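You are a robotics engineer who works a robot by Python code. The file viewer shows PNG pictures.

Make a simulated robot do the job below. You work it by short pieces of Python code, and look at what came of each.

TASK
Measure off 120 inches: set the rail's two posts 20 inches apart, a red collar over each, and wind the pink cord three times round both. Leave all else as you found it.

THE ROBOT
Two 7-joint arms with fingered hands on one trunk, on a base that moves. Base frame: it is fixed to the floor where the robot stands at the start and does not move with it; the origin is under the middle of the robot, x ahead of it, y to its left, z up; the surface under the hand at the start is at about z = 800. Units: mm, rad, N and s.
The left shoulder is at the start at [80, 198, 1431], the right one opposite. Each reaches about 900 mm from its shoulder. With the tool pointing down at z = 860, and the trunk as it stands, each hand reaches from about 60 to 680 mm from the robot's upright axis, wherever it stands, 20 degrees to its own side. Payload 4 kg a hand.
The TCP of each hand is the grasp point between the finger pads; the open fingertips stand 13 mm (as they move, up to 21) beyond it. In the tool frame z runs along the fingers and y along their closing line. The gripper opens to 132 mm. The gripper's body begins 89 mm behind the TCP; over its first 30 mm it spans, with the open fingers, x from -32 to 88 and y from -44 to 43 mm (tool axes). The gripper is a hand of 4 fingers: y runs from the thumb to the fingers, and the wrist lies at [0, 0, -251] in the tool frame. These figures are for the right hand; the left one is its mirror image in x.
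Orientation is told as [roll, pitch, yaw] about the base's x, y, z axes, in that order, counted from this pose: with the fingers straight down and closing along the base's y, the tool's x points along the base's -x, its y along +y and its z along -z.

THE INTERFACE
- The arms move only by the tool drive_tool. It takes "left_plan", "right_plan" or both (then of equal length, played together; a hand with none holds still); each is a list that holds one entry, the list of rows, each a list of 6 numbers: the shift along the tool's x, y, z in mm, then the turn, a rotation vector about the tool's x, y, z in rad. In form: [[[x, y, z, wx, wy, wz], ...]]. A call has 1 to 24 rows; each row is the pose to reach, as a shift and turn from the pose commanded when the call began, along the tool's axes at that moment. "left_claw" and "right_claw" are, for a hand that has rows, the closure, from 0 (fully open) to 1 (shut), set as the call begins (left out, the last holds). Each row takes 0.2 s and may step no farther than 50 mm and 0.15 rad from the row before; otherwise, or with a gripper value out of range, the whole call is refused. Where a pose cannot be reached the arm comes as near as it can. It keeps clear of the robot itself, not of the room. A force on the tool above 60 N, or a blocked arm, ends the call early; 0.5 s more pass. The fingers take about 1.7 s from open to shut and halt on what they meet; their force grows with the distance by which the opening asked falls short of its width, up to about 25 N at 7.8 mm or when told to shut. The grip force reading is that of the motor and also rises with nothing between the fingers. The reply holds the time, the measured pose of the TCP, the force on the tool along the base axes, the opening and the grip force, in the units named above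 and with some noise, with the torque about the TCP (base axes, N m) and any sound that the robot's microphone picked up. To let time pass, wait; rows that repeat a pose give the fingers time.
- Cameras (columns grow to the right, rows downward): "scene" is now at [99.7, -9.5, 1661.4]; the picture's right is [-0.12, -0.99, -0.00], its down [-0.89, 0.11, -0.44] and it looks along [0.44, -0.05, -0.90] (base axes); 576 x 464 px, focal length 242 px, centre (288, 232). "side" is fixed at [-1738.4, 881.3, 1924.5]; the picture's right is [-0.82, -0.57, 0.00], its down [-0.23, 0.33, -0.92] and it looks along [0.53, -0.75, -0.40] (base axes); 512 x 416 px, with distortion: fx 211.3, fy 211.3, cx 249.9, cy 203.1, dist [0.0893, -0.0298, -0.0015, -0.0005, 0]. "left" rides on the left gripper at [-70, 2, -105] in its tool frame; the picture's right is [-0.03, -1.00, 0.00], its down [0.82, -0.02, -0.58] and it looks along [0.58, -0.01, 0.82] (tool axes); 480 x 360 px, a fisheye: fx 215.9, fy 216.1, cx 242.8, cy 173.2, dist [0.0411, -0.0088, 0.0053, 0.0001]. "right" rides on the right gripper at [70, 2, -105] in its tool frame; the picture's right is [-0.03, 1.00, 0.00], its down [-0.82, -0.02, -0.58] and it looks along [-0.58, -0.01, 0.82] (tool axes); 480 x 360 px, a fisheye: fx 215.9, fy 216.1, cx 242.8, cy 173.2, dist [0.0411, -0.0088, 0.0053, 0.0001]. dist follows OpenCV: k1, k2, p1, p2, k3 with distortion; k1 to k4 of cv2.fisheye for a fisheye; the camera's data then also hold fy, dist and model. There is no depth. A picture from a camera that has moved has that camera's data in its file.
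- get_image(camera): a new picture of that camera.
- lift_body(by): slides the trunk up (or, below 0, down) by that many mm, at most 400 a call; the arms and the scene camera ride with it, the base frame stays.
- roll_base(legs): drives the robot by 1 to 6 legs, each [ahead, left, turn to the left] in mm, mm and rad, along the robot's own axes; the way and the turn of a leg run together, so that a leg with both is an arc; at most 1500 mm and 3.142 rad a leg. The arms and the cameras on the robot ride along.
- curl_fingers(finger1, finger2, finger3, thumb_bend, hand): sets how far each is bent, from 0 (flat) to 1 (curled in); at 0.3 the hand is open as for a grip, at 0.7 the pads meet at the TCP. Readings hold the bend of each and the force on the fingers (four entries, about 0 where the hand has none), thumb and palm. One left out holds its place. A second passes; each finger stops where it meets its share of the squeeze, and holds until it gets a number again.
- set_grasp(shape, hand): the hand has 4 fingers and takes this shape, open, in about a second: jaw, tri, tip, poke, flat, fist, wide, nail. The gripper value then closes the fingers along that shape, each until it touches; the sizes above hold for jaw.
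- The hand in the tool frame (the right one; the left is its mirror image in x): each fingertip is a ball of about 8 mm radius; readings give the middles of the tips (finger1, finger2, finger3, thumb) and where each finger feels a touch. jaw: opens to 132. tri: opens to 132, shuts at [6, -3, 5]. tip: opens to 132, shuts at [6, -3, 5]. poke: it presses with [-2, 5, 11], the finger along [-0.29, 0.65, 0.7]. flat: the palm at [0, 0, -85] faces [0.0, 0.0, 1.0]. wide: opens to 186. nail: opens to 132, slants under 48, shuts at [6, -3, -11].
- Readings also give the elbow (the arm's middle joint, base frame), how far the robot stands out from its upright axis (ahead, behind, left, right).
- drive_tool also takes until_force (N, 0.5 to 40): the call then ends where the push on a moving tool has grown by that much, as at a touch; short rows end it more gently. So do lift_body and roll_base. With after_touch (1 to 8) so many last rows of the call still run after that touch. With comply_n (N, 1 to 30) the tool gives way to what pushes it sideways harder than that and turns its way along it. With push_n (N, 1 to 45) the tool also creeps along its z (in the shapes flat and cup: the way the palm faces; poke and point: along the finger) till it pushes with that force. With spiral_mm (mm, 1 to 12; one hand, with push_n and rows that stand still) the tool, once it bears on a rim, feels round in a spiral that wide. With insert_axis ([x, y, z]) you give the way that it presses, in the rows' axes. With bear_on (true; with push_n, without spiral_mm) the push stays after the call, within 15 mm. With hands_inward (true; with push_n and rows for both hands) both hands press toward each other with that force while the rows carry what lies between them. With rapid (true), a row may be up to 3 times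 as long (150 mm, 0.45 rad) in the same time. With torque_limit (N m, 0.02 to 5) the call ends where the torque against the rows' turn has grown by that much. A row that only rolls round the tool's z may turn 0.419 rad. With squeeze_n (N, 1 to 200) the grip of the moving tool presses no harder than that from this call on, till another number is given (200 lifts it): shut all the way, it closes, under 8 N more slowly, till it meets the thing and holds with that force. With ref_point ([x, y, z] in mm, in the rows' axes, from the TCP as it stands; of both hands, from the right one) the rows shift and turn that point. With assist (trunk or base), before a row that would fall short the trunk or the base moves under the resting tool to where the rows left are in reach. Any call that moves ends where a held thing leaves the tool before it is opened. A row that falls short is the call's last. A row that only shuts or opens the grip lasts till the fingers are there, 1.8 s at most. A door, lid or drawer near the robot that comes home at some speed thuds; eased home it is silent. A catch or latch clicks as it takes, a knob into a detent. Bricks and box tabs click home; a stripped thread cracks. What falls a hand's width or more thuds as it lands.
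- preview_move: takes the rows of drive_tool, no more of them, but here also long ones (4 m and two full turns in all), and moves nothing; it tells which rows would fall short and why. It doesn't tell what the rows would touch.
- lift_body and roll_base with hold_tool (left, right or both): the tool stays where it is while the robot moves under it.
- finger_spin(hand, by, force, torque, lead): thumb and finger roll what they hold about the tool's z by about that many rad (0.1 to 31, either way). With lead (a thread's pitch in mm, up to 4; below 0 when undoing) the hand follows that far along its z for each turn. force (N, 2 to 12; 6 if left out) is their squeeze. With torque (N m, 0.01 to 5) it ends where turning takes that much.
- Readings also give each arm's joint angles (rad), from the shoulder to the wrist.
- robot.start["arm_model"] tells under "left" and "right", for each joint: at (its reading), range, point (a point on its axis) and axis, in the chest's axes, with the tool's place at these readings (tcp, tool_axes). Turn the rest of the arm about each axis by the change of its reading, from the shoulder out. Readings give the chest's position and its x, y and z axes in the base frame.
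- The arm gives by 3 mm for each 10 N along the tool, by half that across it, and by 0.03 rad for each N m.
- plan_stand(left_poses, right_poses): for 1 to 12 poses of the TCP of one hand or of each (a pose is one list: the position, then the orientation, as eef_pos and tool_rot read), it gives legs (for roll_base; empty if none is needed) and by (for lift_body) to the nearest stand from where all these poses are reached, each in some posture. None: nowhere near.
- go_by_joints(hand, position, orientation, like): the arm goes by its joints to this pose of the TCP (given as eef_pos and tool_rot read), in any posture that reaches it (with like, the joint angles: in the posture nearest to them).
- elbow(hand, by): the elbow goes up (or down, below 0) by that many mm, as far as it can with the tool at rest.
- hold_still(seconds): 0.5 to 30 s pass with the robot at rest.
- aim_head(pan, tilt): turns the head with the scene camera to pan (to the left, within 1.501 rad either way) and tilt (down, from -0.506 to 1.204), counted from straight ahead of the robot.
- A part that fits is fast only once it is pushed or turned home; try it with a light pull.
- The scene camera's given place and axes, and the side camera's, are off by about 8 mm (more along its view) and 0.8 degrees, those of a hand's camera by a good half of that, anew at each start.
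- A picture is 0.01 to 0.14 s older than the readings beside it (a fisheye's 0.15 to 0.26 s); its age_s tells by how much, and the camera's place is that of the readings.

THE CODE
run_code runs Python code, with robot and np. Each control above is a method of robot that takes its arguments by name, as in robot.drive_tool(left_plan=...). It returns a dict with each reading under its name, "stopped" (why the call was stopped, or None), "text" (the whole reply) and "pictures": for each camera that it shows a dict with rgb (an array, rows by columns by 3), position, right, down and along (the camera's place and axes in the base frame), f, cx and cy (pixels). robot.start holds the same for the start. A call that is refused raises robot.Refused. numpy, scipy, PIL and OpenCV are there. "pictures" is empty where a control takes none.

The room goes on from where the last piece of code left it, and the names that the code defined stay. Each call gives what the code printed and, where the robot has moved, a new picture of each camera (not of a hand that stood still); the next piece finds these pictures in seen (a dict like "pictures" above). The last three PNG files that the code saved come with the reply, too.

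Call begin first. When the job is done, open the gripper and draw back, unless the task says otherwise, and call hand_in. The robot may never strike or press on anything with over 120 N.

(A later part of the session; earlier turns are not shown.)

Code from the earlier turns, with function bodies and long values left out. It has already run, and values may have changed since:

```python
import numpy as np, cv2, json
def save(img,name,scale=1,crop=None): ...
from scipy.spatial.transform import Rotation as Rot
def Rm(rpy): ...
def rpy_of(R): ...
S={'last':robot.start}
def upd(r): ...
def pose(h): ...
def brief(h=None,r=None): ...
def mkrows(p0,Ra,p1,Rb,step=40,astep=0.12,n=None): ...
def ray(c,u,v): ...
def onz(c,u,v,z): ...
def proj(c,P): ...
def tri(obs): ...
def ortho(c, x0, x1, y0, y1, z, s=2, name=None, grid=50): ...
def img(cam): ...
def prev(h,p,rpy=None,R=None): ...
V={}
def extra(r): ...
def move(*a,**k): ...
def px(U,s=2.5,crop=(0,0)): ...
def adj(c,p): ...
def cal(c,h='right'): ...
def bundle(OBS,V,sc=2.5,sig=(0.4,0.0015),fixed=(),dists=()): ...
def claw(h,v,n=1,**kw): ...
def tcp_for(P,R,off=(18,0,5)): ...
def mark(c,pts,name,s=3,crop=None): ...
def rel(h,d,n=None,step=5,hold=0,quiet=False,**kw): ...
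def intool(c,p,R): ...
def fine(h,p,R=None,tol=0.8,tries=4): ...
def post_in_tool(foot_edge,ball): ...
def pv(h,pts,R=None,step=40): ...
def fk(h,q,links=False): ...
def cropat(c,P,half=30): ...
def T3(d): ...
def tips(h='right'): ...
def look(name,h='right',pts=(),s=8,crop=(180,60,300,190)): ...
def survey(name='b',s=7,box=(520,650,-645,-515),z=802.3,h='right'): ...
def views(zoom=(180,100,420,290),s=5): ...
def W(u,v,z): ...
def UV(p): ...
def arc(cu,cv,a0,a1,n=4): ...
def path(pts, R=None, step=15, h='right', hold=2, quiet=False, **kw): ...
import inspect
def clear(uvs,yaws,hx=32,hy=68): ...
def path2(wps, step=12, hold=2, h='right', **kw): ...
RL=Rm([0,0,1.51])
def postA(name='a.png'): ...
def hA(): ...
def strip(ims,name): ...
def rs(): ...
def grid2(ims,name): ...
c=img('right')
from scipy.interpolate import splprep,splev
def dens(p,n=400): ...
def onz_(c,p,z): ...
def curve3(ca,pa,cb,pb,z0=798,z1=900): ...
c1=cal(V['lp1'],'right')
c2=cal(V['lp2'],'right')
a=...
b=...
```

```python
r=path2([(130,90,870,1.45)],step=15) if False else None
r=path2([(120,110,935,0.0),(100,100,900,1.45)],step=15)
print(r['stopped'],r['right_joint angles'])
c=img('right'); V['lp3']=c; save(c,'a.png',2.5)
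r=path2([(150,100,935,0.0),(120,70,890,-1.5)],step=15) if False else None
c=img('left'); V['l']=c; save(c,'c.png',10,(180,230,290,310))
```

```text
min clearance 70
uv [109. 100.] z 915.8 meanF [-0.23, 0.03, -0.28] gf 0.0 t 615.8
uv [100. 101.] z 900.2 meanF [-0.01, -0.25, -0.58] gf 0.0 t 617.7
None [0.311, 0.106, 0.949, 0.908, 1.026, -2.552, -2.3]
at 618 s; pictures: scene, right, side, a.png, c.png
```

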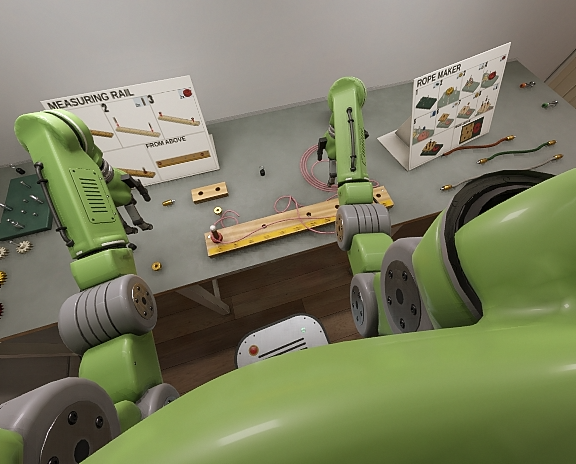

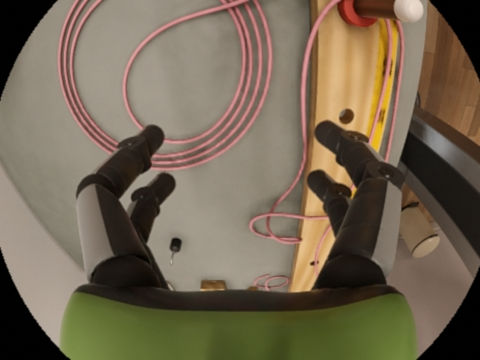

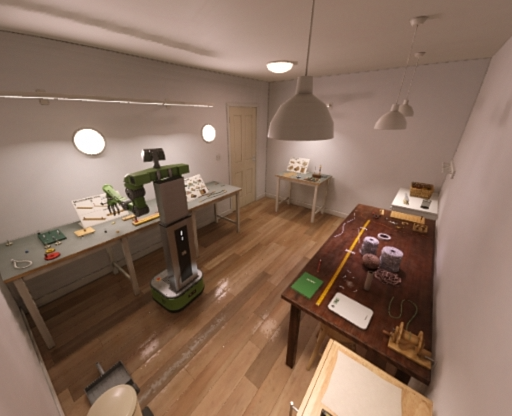

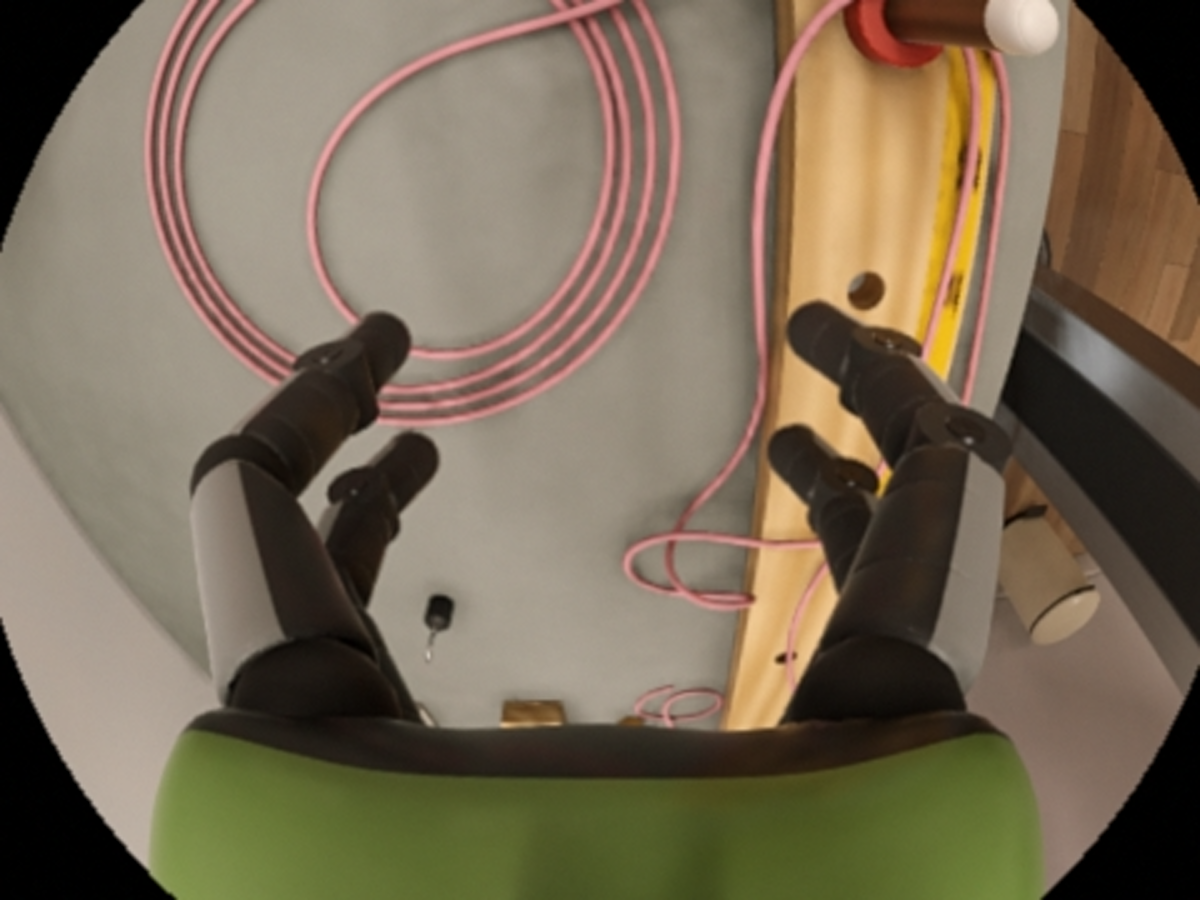

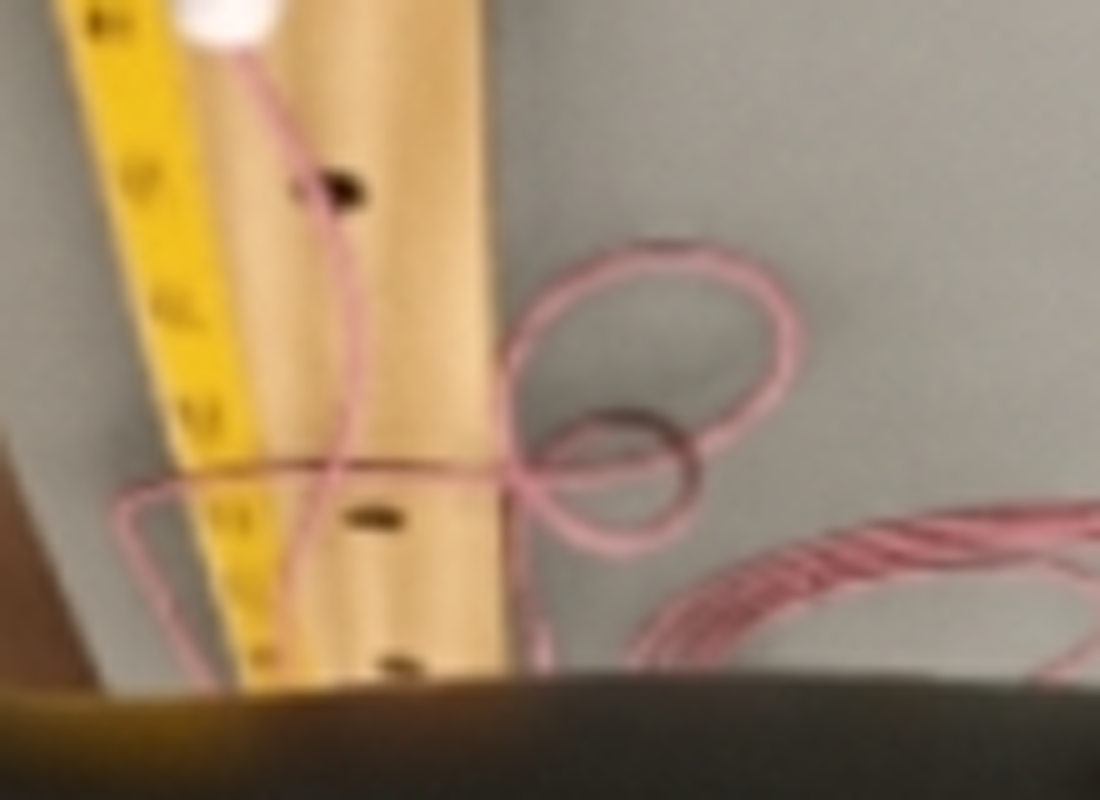

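```python
N1=[UV(onz_(c1,np.array(p)/4+[90,0],826.7)).round(1) for p in [(355,5),(348,70),(341,128)]]; print(N1)
r=path2([(100,100,960,1.0),(-20,90,1010,0.0)],step=20)
r=path([np.array([430,40,990])],RL,step=20,h='left')
r=upd(robot.roll_base(legs=[[30,-90,0]])); print(r['robot x, y, heading'],r['stopped'],r['left_eef_pos'],r['right_eef_pos'])
RP=Rm([0,0.3,-0.06])
P=W(228,20,824.5)
T=tcp_for(P+[0,0,70],RP,(-18,0,-11)); print(T)
print(pv('left',[W(400,10,990),T,T-[0,0,62]],RP))
```

```text
[array([234.8,   1.3]), array([232.9,  17.4]), array([230.8,  31.7])]
min clearance 49
uv [-20.  92.] z 1009.2 meanF [0.0, -0.06, 0.07] gf 0.1 t 621.8
uv [649.   0.] z 990.0 F [-0.4, 0.0, 0.7] meanF [-0.33, 0.01, -0.08] gf 0.2 t 623.7
[-11.0, -263.5, 0.001] None [462.1, -54.0, 990.2] [514.4, -727.8, 1008.4]
[ 405.96 -382.5   889.31]
left hand would fall short: row 1, 2 (row 1: joint 3, 6 at its end (1 is at the shoulder); short by 161.0 mm and 1.588 rad; another posture of the arm reaches the last pose; with assist the robot looks for a place from which the rows are in reach)
False
at 626 s; pictures: scene, right, left, side
```

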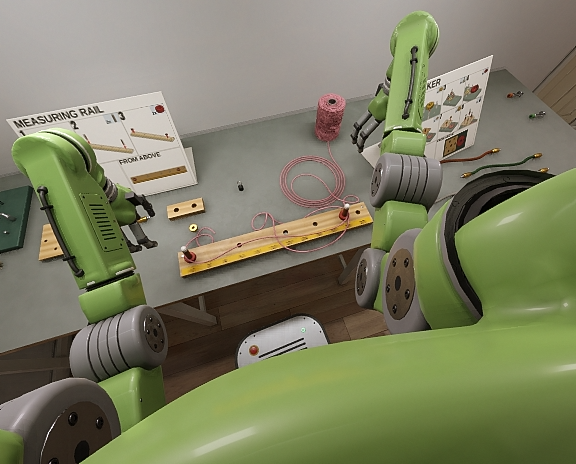

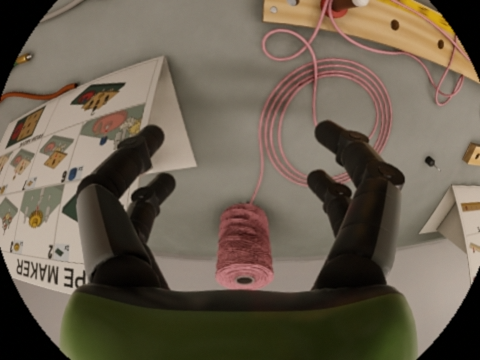

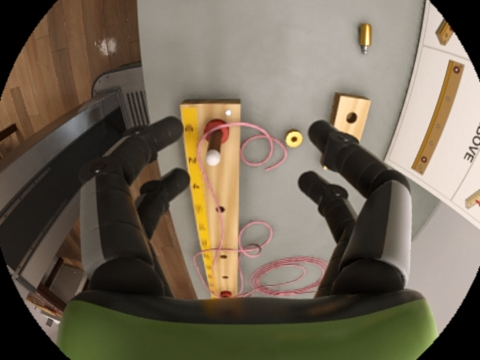

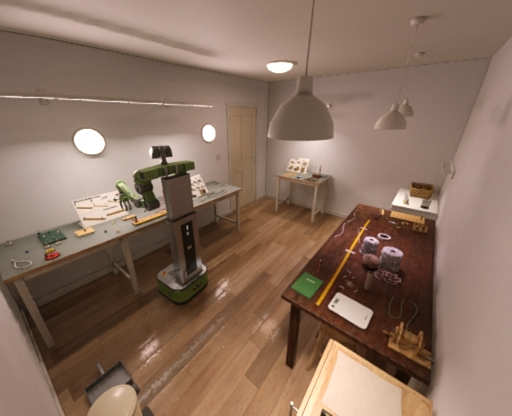

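```python
def pv2(h,poses):
    p0,R0=pose(h)
    rows=[list(map(float,np.r_[R0.T@(np.array(p)-p0),Rot.from_matrix(R0.T@R).as_rotvec()])) for p,R in poses]
    t=robot.preview_move(**{h+'_plan':[rows]})['text']; return t
print(S['last']['chest position'],S['last']['left_joint angles'])
P=W(232.5,20,824.5)
for pt in (0.15,0.22,0.3):
    RP=Rm([0,pt,-0.06]); T=tcp_for(P+[0,0,8],RP,(-18,0,-11))
    print(pt,pv2('left',[(W(420,10,950),Rm([0,0,0.7])),(W(240,0,900),Rm([0,0,-0.06])),(T+[0,0,30],RP),(T,RP),(W(400,10,880),Rm([0,0,-0.06])),(W(480,10,915),Rm([0,0,-0.06])),(W(595,-18,915),Rm([0,0,-0.06])),(W(595,-18,840),Rm([0,0,-0.06]))]))
```

```text
[-7.1, -268.8, 1297.3] [0.038, -0.408, 1.688, 0.789, 1.838, 2.868, -1.407]
0.15 every row is in reach
left fingertips at the last pose, as now bent (base frame): [[432.0, 29.0, 835.0], [396.0, 32.0, 835.0], [391.0, -56.0, 835.0], [427.0, -58.0, 835.0]]
0.22 every row is in reach
left fingertips at the last pose, as now bent (base frame): [[432.0, 29.0, 835.0], [396.0, 32.0, 835.0], [391.0, -56.0, 835.0], [427.0, -58.0, 835.0]]
0.3 every row is in reach
left fingertips at the last pose, as now bent (base frame): [[432.0, 29.0, 835.0], [396.0, 32.0, 835.0], [391.0, -56.0, 835.0], [427.0, -58.0, 835.0]]
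at 626 s; pictures: scene, side
```

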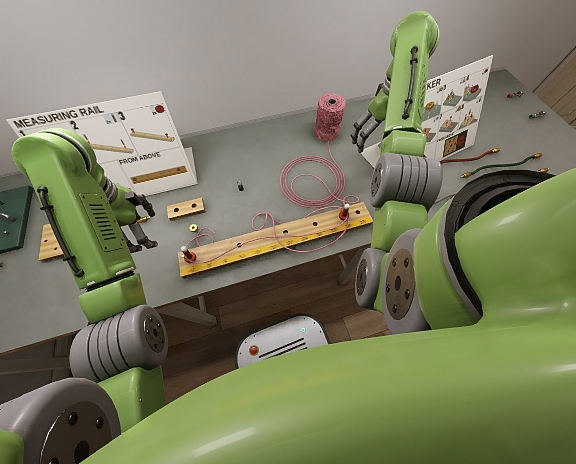

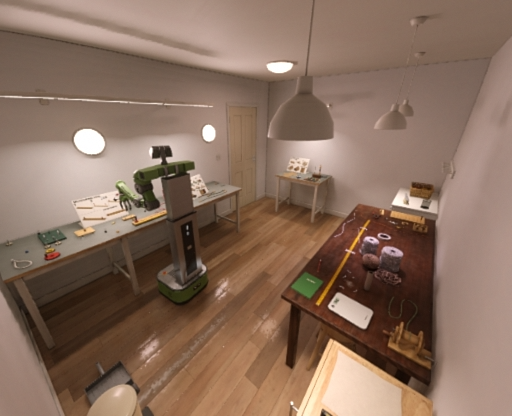

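```python
r=upd(robot.lift_body(by=50)); print(r['chest position'],r['left_eef_pos'])
r=move('left',W(420,10,960),R=Rm([0,0,0.7]),step=20,hold=1)
claw('left',0.88,6)
r=move('left',W(240,5,900),R=Rm([0,0,-0.06]),step=20,hold=1)
RP=Rm([0,0.26,-0.06+0.12])
P=W(232.5,20,824.5)
r=move('left',tcp_for(P+[0,0,35],RP,(-18,0,-11)),R=RP,step=10,hold=3)
print(r['left_joint angles'],r['left_grip_width'])
c=img('left'); V['q1']=c; mark(cal(c,'left'),[P+[0,0,2.2],W(234.8,1.3,826.7),W(230.8,31.7,826.7)],'a.png',5,(120,40,360,240))
c=img('scene'); save(c,'b.png',5,(160,130,400,310))
```

```text
[-7.9, -266.8, 1348.0] [461.7, -52.9, 1040.5]
left pos [429.3, -191.3, 960.2] rot [0.004, -0.001, 0.702] F [-0.1, -0.4, -0.5] T [-0.01, 0.0, 0.03] w 72.4 gf 0.0 stop None t 629.8
left pos [411.0, -371.2, 900.0] rot [0.005, -0.004, -0.059] F [0.2, 0.5, 0.1] T [-0.03, -0.02, -0.03] w 15.1 gf 0.0 stop None t 635.1
left pos [407.0, -379.2, 851.0] rot [-0.004, 0.26, 0.052] F [0.1, 0.8, 0.1] T [-0.03, 0.03, -0.01] w 15.1 gf 0.0 stop None t 636.7
[-0.656, 0.22, 0.784, 0.593, 2.517, 2.239, -1.646] 15.1
at 637 s; pictures: scene, right, left, side, a.png, b.png
```

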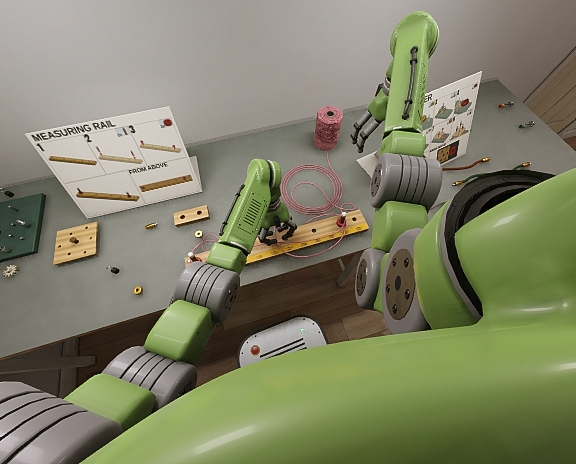

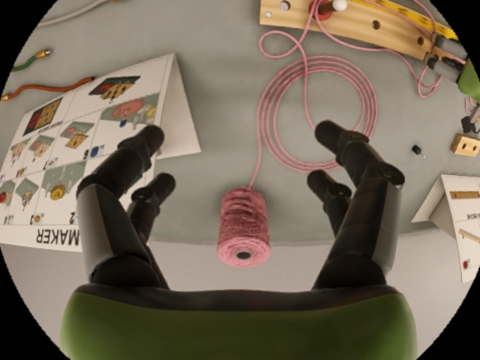

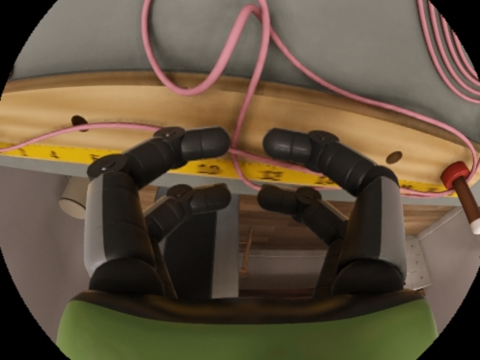

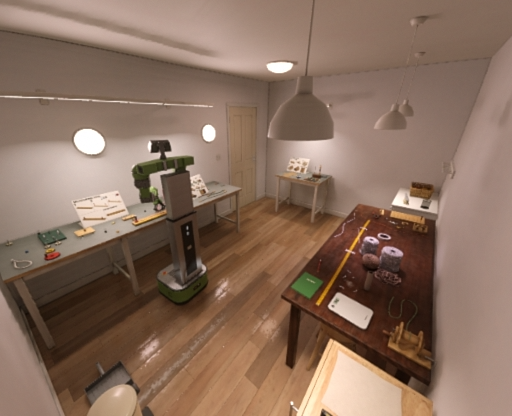

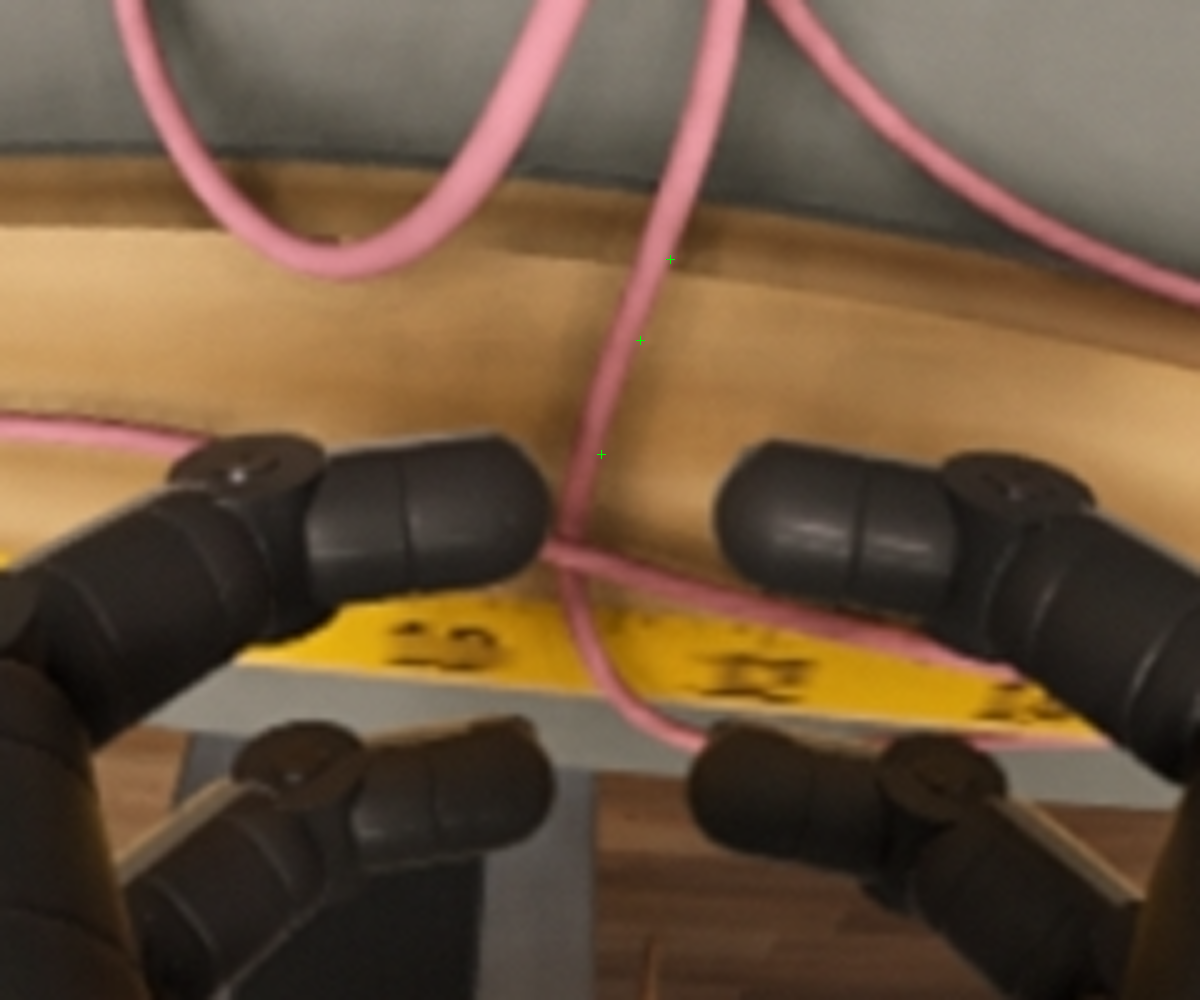

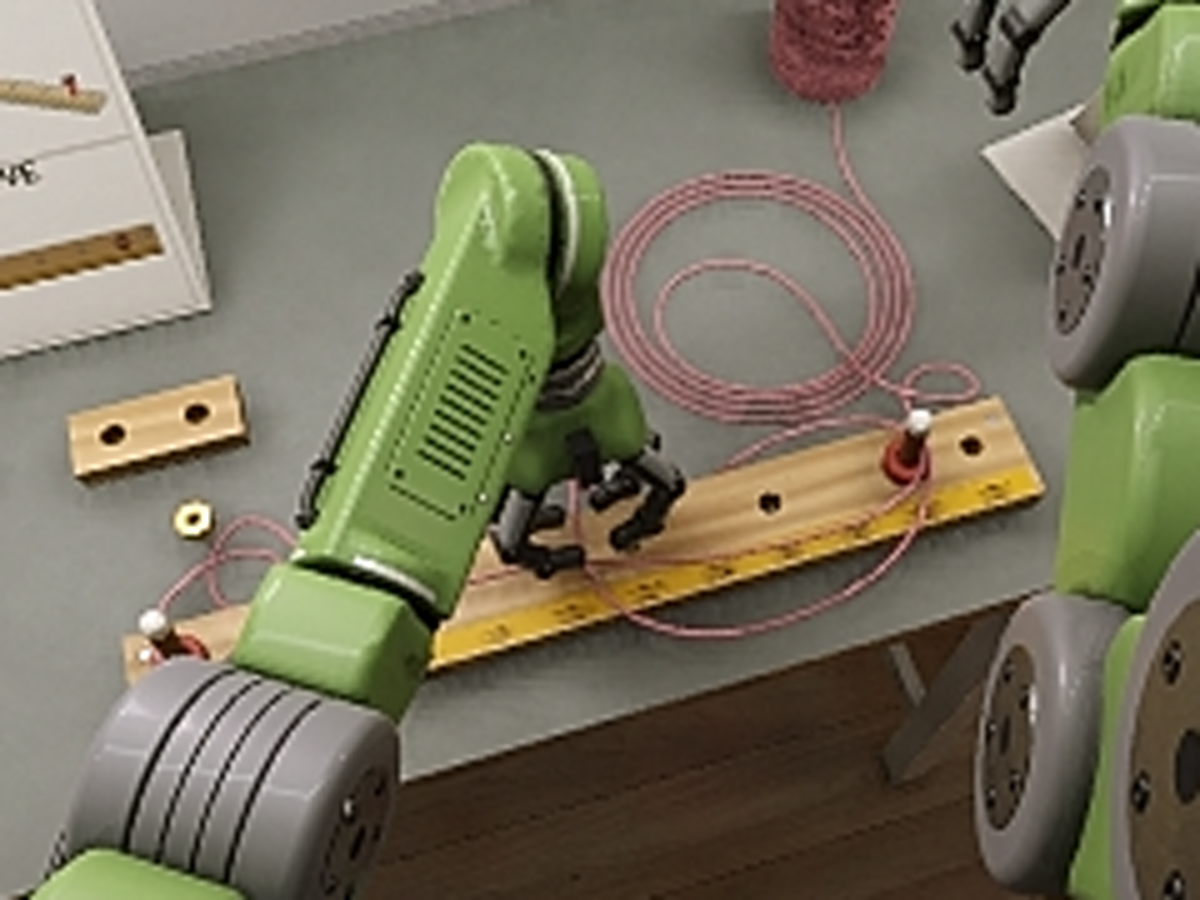

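```python
RP=Rm([0,0.26,-0.19]); P=W(234.3,21,824.5)
r=move('left',tcp_for(P+[0,0,19],RP,(-18,0,-11)),R=RP,step=6,hold=3)
fine('left',tcp_for(P+[0,0,17],RP,(-18,0,-11)),0.7,3)
c=img('left'); V['q2']=c; mark(cal(c,'left'),[P+[0,0,2.2]],'a.png',6,(150,70,350,230))
r=rel('left',[0,0,-14],step=1,until_force=2.5)
c=img('left'); V['q3']=c; mark(cal(c,'left'),[P+[0,0,2.2]],'b.png',6,(150,70,350,230))
```

```text
left pos [409.2, -373.4, 838.5] rot [-0.004, 0.261, -0.189] F [0.2, 1.4, -0.3] T [-0.01, 0.02, 0.02] w 15.1 gf 0.0 stop None t 638.0
left pos [407.4, -372.6, 835.2] rot [-0.003, 0.259, -0.188] F [-0.1, 0.0, 0.7] T [-0.02, 0.0, -0.01] w 15.1 gf 0.1 stop None t 639.5
left pos [407.8, -374.5, 828.9] rot [-0.003, 0.259, -0.188] F [0.4, -0.5, -0.1] T [-0.02, 0.02, 0.0] w 15.9 gf 0.0 stop stopped in row 10 (left hand): the force on the tool changed by as much as was asked; the commanded pose now lies on the row's line, as far along as the tool got t 642.1
   ff [0.1, 0.0, 0.0, 0.0, 0.2, 0.1] None None
   !! stopped in row 10 (left hand): the force on the tool changed by as much as was asked; the commanded pose now lies on the row's line, as far along as the tool got
at 642 s; pictures: scene, left, side, a.png, b.png
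```

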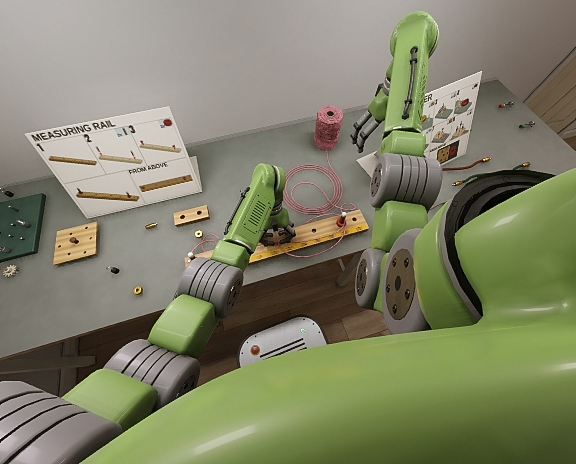

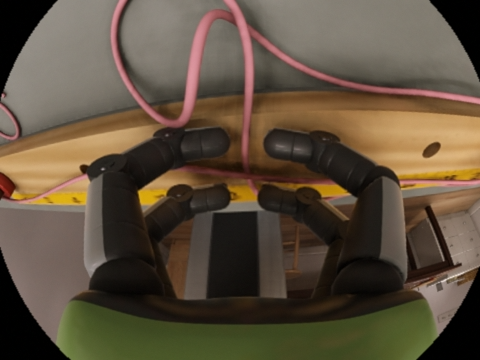

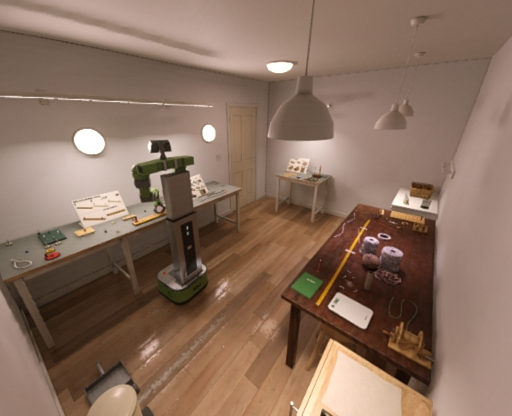

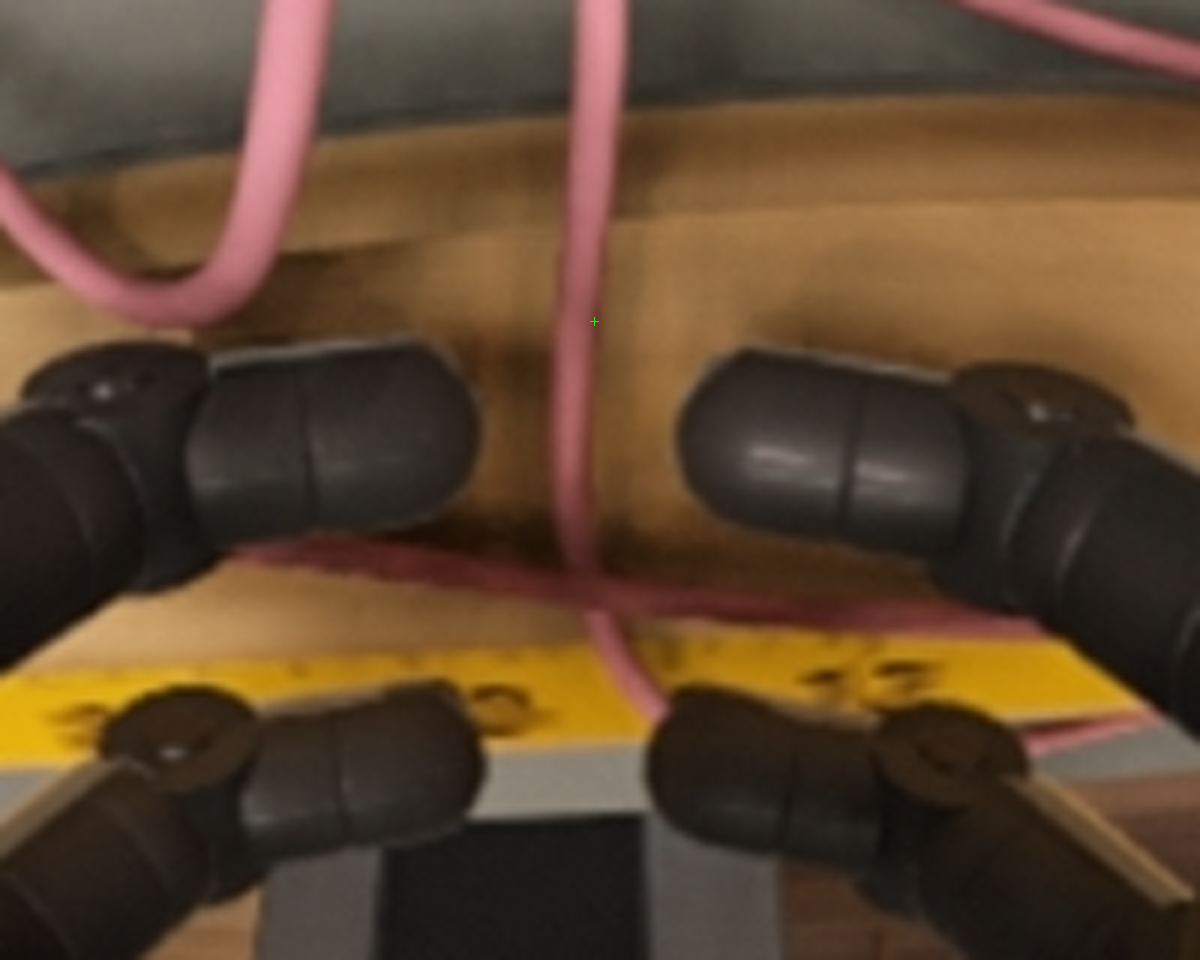

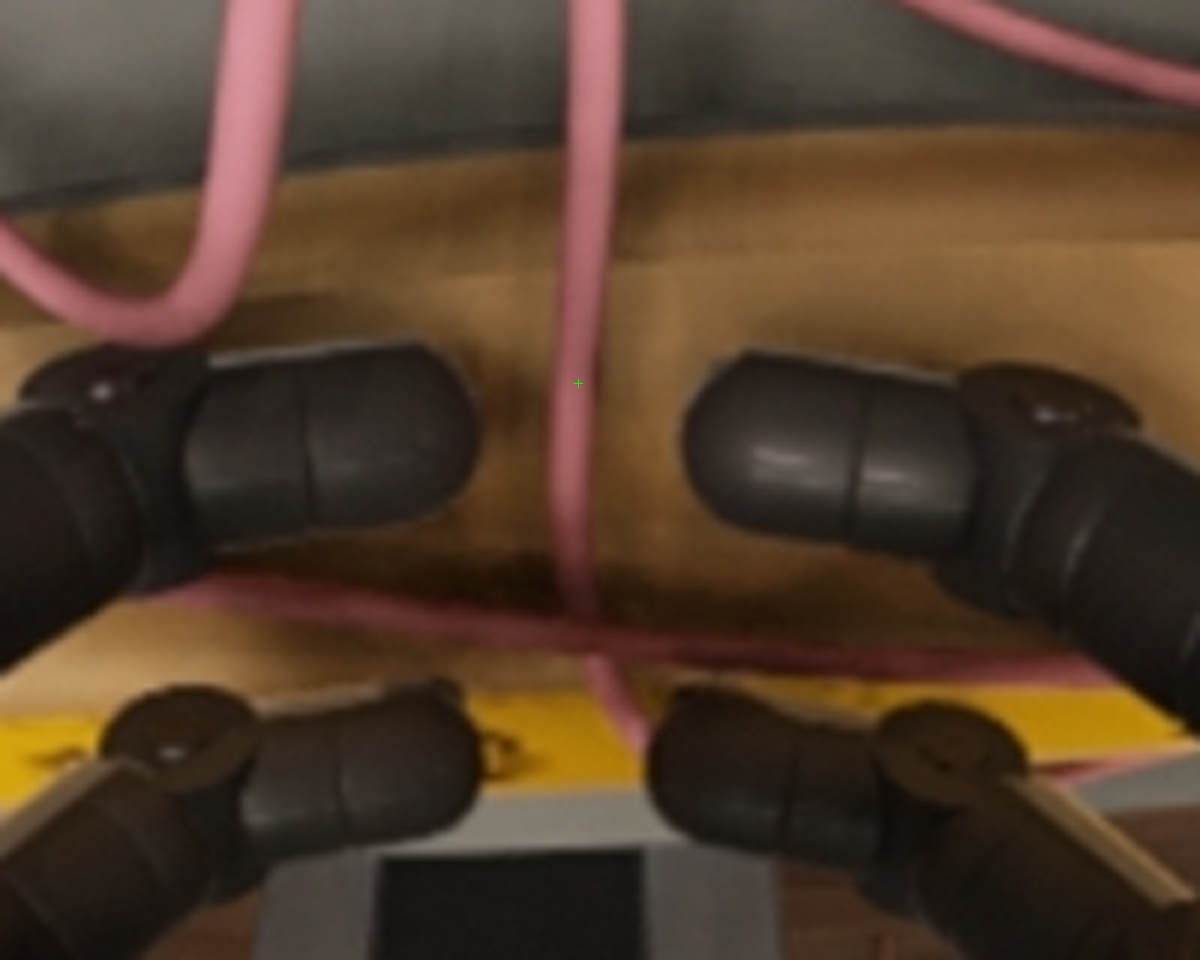

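```python
def still(h,n,**kw):
    r=upd(robot.drive_tool(**{h+'_plan':[[[0,0,0,0,0,0]]*n]},**kw)); brief(h); print('   ff',r[h+'_finger forces'],r.get(h+'_mean force')); extra(r); return r
r=still('left',5,push_n=6)
r=still('left',9,push_n=5,squeeze_n=5,left_claw=1.0)
c=img('left'); save(c,'a.png',6,(150,70,350,230))
r=rel('left',[0,0,10],step=1.5,hold=1)
r=still('left',4,squeeze_n=12,left_claw=1.0)
r=rel('left',[0,0,12],step=3,hold=2)
c=img('left'); save(c,'b.png',2.5)
```

```text
left pos [407.5, -375.1, 828.6] rot [-0.005, 0.253, -0.189] F [0.4, -0.8, 8.4] T [-0.05, -0.18, 0.01] w 15.5 gf 0.1 stop None t 643.6
   ff [3.4, 0.0, 0.0, 0.0, 4.2, 0.0] [0.17, -0.08, 5.46]
left pos [407.9, -375.3, 829.0] rot [-0.007, 0.256, -0.189] F [1.0, -0.9, 4.0] T [0.02, -0.08, -0.05] w 0.1 gf 4.6 stop None t 645.6
   ff [1.5, 0.0, 0.1, 0.1, 2.6, 0.0] [0.09, -0.19, 5.6]
left pos [406.0, -374.3, 837.4] rot [-0.003, 0.257, -0.188] F [1.2, 0.2, 0.0] T [-0.03, 0.04, 0.01] w 0.1 gf 2.6 stop None t 647.3
   ff [0.0, 0.0, 0.0, 0.0, 0.0, 0.0] None None
left pos [405.9, -374.3, 837.2] rot [-0.003, 0.259, -0.188] F [-0.3, -0.1, 0.1] T [0.0, -0.03, -0.01] w 0.1 gf 6.0 stop None t 648.3
   ff [0.0, 0.0, 0.0, 0.0, 0.0, 0.0] [-0.05, 0.31, 0.2]
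left pos [405.9, -373.9, 847.3] rot [-0.003, 0.259, -0.188] F [0.0, 0.5, -0.8] T [0.0, 0.01, -0.02] w 0.1 gf 5.5 stop None t 649.6
   ff [0.1, 0.1, 0.1, 0.0, 0.0, 0.0] None [0.2, 0.43, -0.41]
at 650 s; pictures: scene, left, side, a.png, b.png
```

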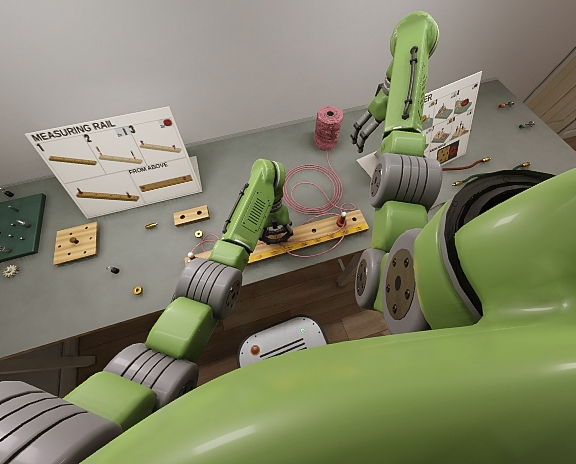

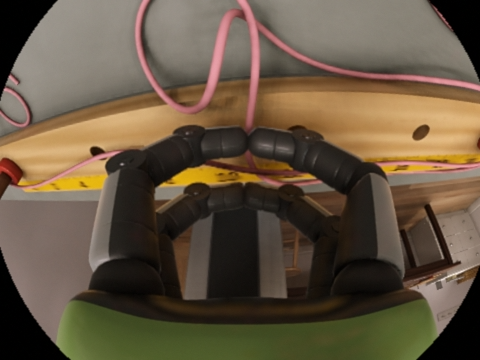

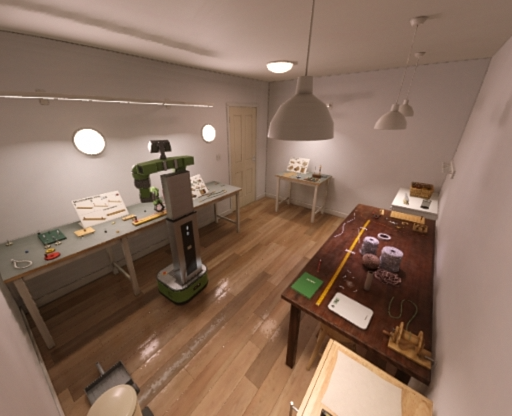

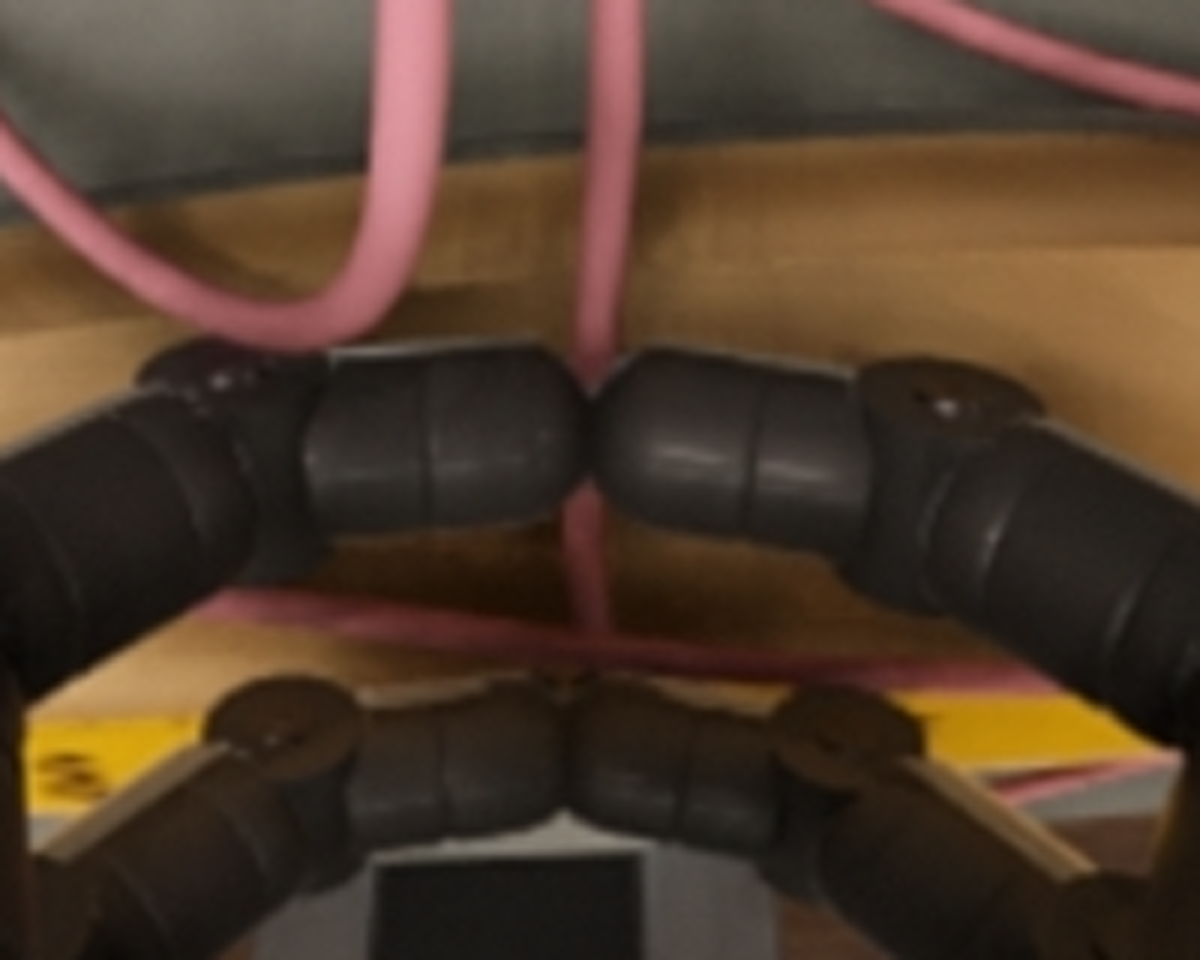

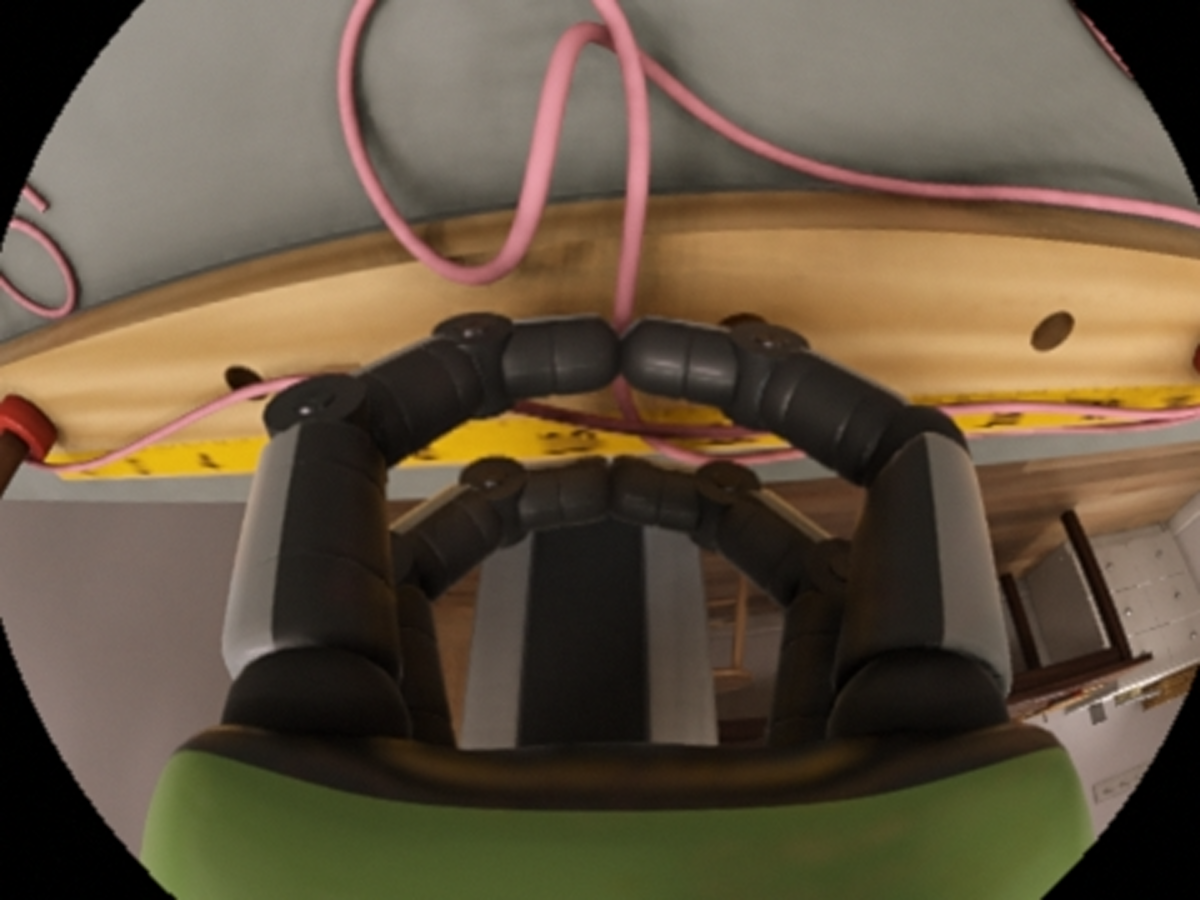

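```python
r=still('left',3,squeeze_n=20,left_claw=1.0)
def ls():
    c=img('left'); V['l']=c; return cv2.resize(np.asarray(c['rgb']).astype(np.uint8),None,fx=1.25,fy=1.25,interpolation=cv2.INTER_CUBIC)
ims=[]
R0=Rm([0,0,-0.06])
r=move('left',W(240,8,878),R=R0,step=6,hold=2); ims.append(ls())
r=move('left',W(300,12,880),R=R0,step=8,hold=2); ims.append(ls())
r=move('left',W(360,14,878),R=R0,step=8,hold=2); ims.append(ls())
ims.append(rs())
grid2(ims,'a.png')
c=img('scene'); save(c,'b.png',5,(160,130,400,310))
```

```text
left pos [406.0, -374.0, 847.3] rot [-0.003, 0.259, -0.188] F [0.1, -0.4, 0.2] T [0.02, -0.02, -0.01] w 0.1 gf 9.2 stop None t 650.3
   ff [0.0, 0.0, 0.0, 0.0, 0.0, 0.0] [-0.03, -0.14, -0.48]
left pos [416.0, -371.3, 878.6] rot [0.017, -0.002, -0.001] F [0.7, 0.6, 0.6] T [0.02, -0.02, 0.0] w 0.1 gf 8.8 stop None t 652.1
left pos [418.1, -311.1, 879.7] rot [0.003, -0.003, -0.002] F [-0.2, -0.7, 0.0] T [0.01, 0.0, -0.01] w 0.1 gf 9.1 stop None t 654.3
left pos [425.8, -250.3, 878.6] rot [-0.003, 0.001, -0.001] F [-0.2, -0.2, 0.0] T [0.0, 0.0, -0.04] w 0.1 gf 9.2 stop None t 656.5
at 657 s; pictures: scene, left, side, a.png, b.png
```

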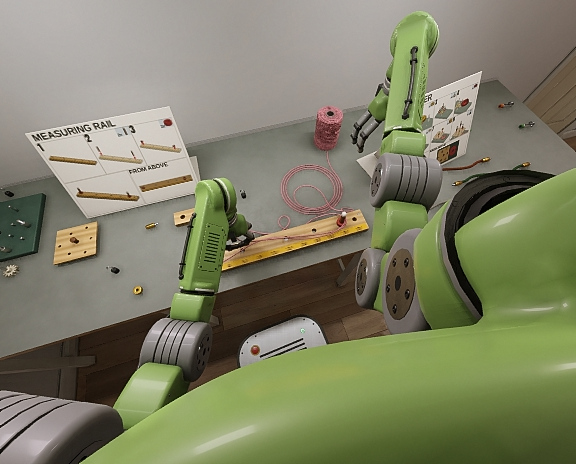

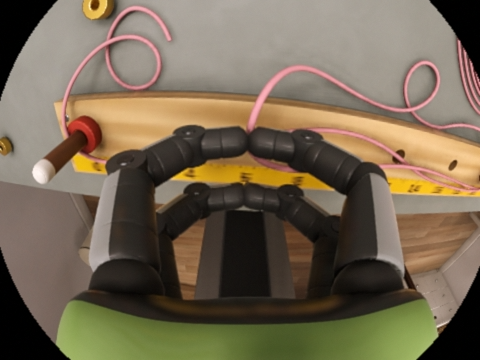

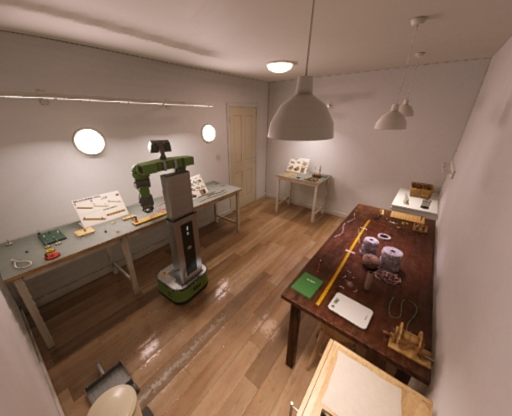

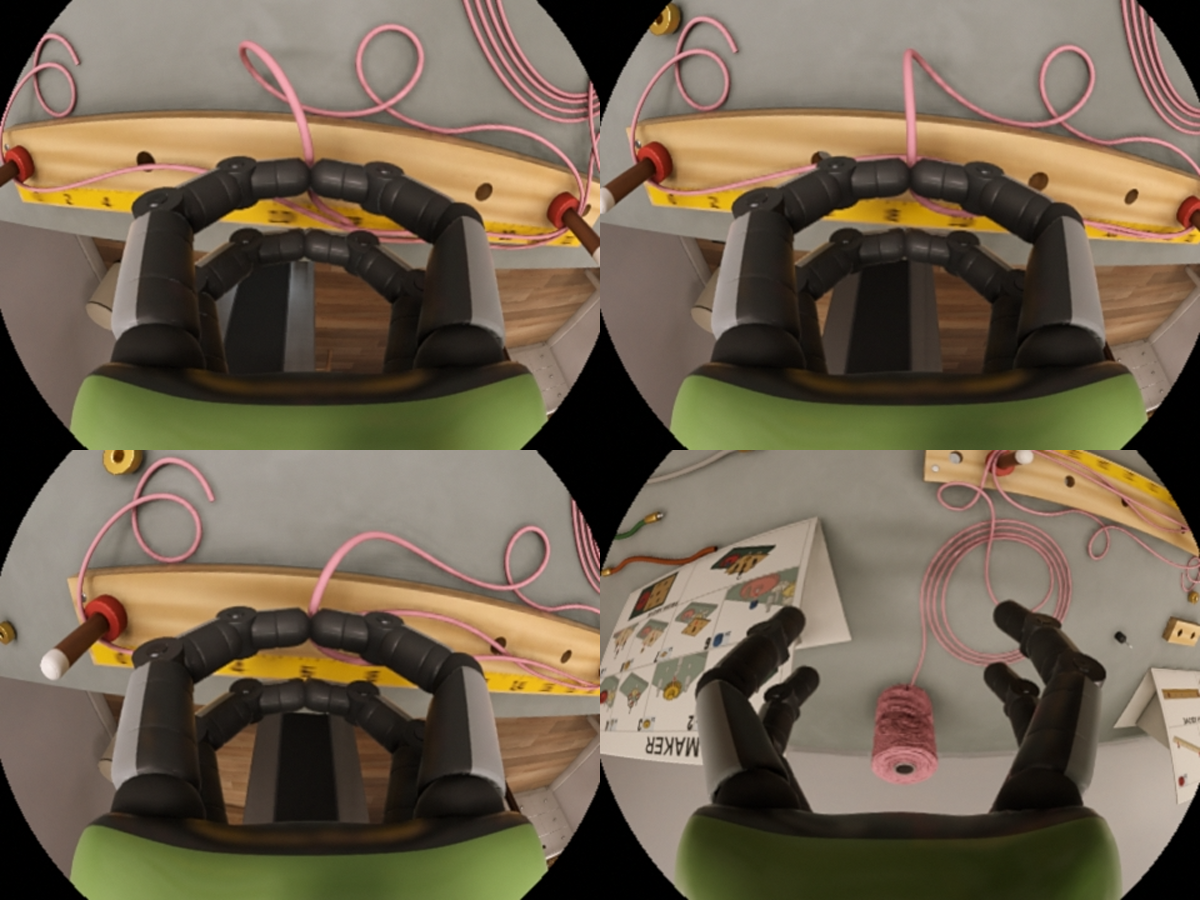

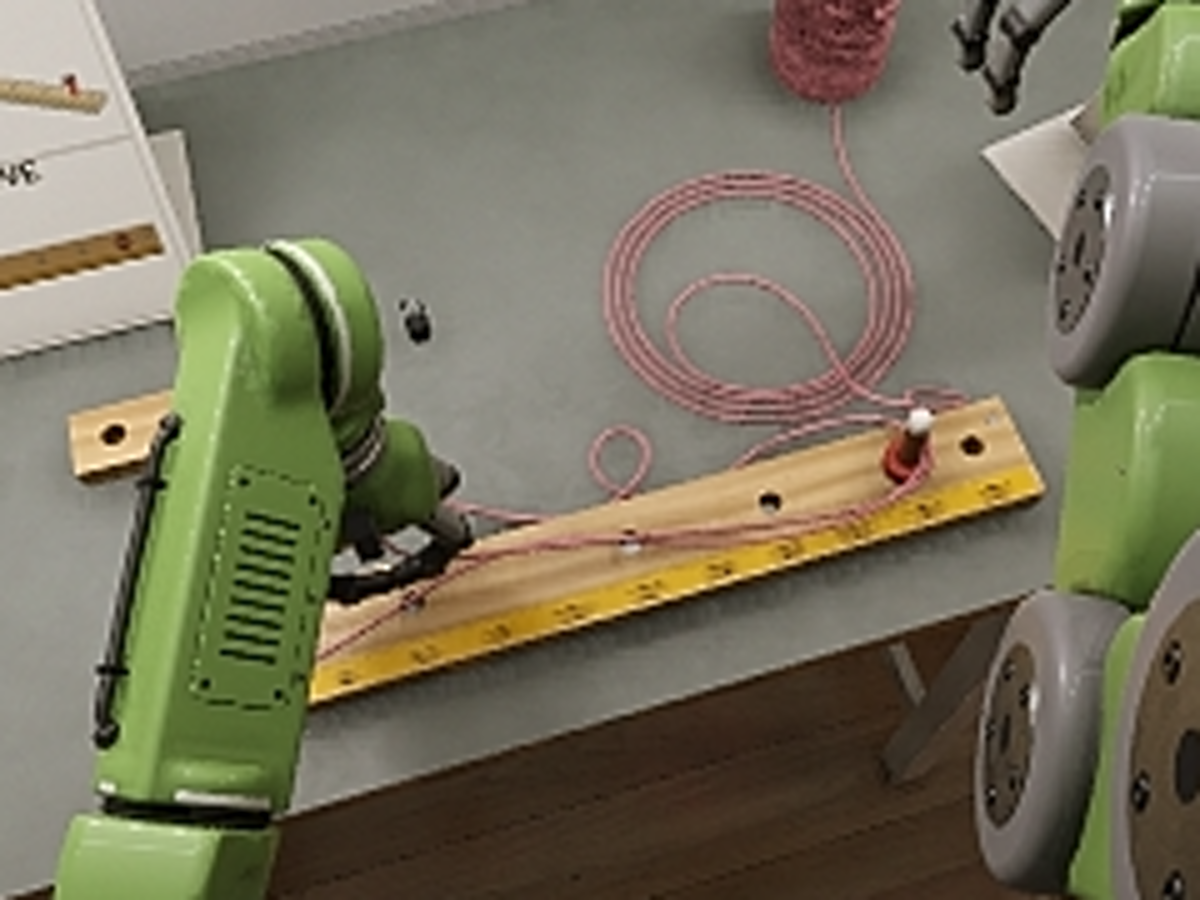

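```python
ims=[]
R0=Rm([0,0,-0.06])
r=move('left',W(405,-5,916),R=R0,step=8,hold=2); ims.append(ls())
r=move('left',W(480,-15,918),R=R0,step=8,hold=2); ims.append(ls())
r=move('left',W(545,-18,918),R=R0,step=8,hold=2); ims.append(ls())
r=move('left',W(595,-18,916),R=R0,step=8,hold=2); ims.append(ls())
grid2(ims,'a.png')
c=img('scene'); save(c,'b.png',5,(160,130,400,310))
```

```text
left pos [405.9, -208.5, 918.0] rot [-0.003, -0.001, -0.001] F [0.1, 0.0, -0.7] T [0.02, 0.01, -0.02] w 0.1 gf 9.2 stop None t 658.7
left pos [397.1, -130.0, 916.5] rot [0.002, 0.003, 0.003] F [-0.3, -0.4, 1.4] T [0.0, 0.02, 0.0] w 0.1 gf 9.4 stop None t 661.4
left pos [398.6, -65.0, 917.6] rot [0.002, 0.003, 0.003] F [0.2, 0.0, -0.3] T [0.0, 0.01, 0.03] w 0.1 gf 8.9 stop None t 663.9
left pos [405.9, -12.8, 915.9] rot [-0.004, -0.002, -0.005] F [-0.2, -0.2, -0.3] T [-0.01, 0.0, 0.01] w 0.1 gf 9.4 stop None t 666.4
at 668 s; pictures: scene, left, side, a.png, b.png
```

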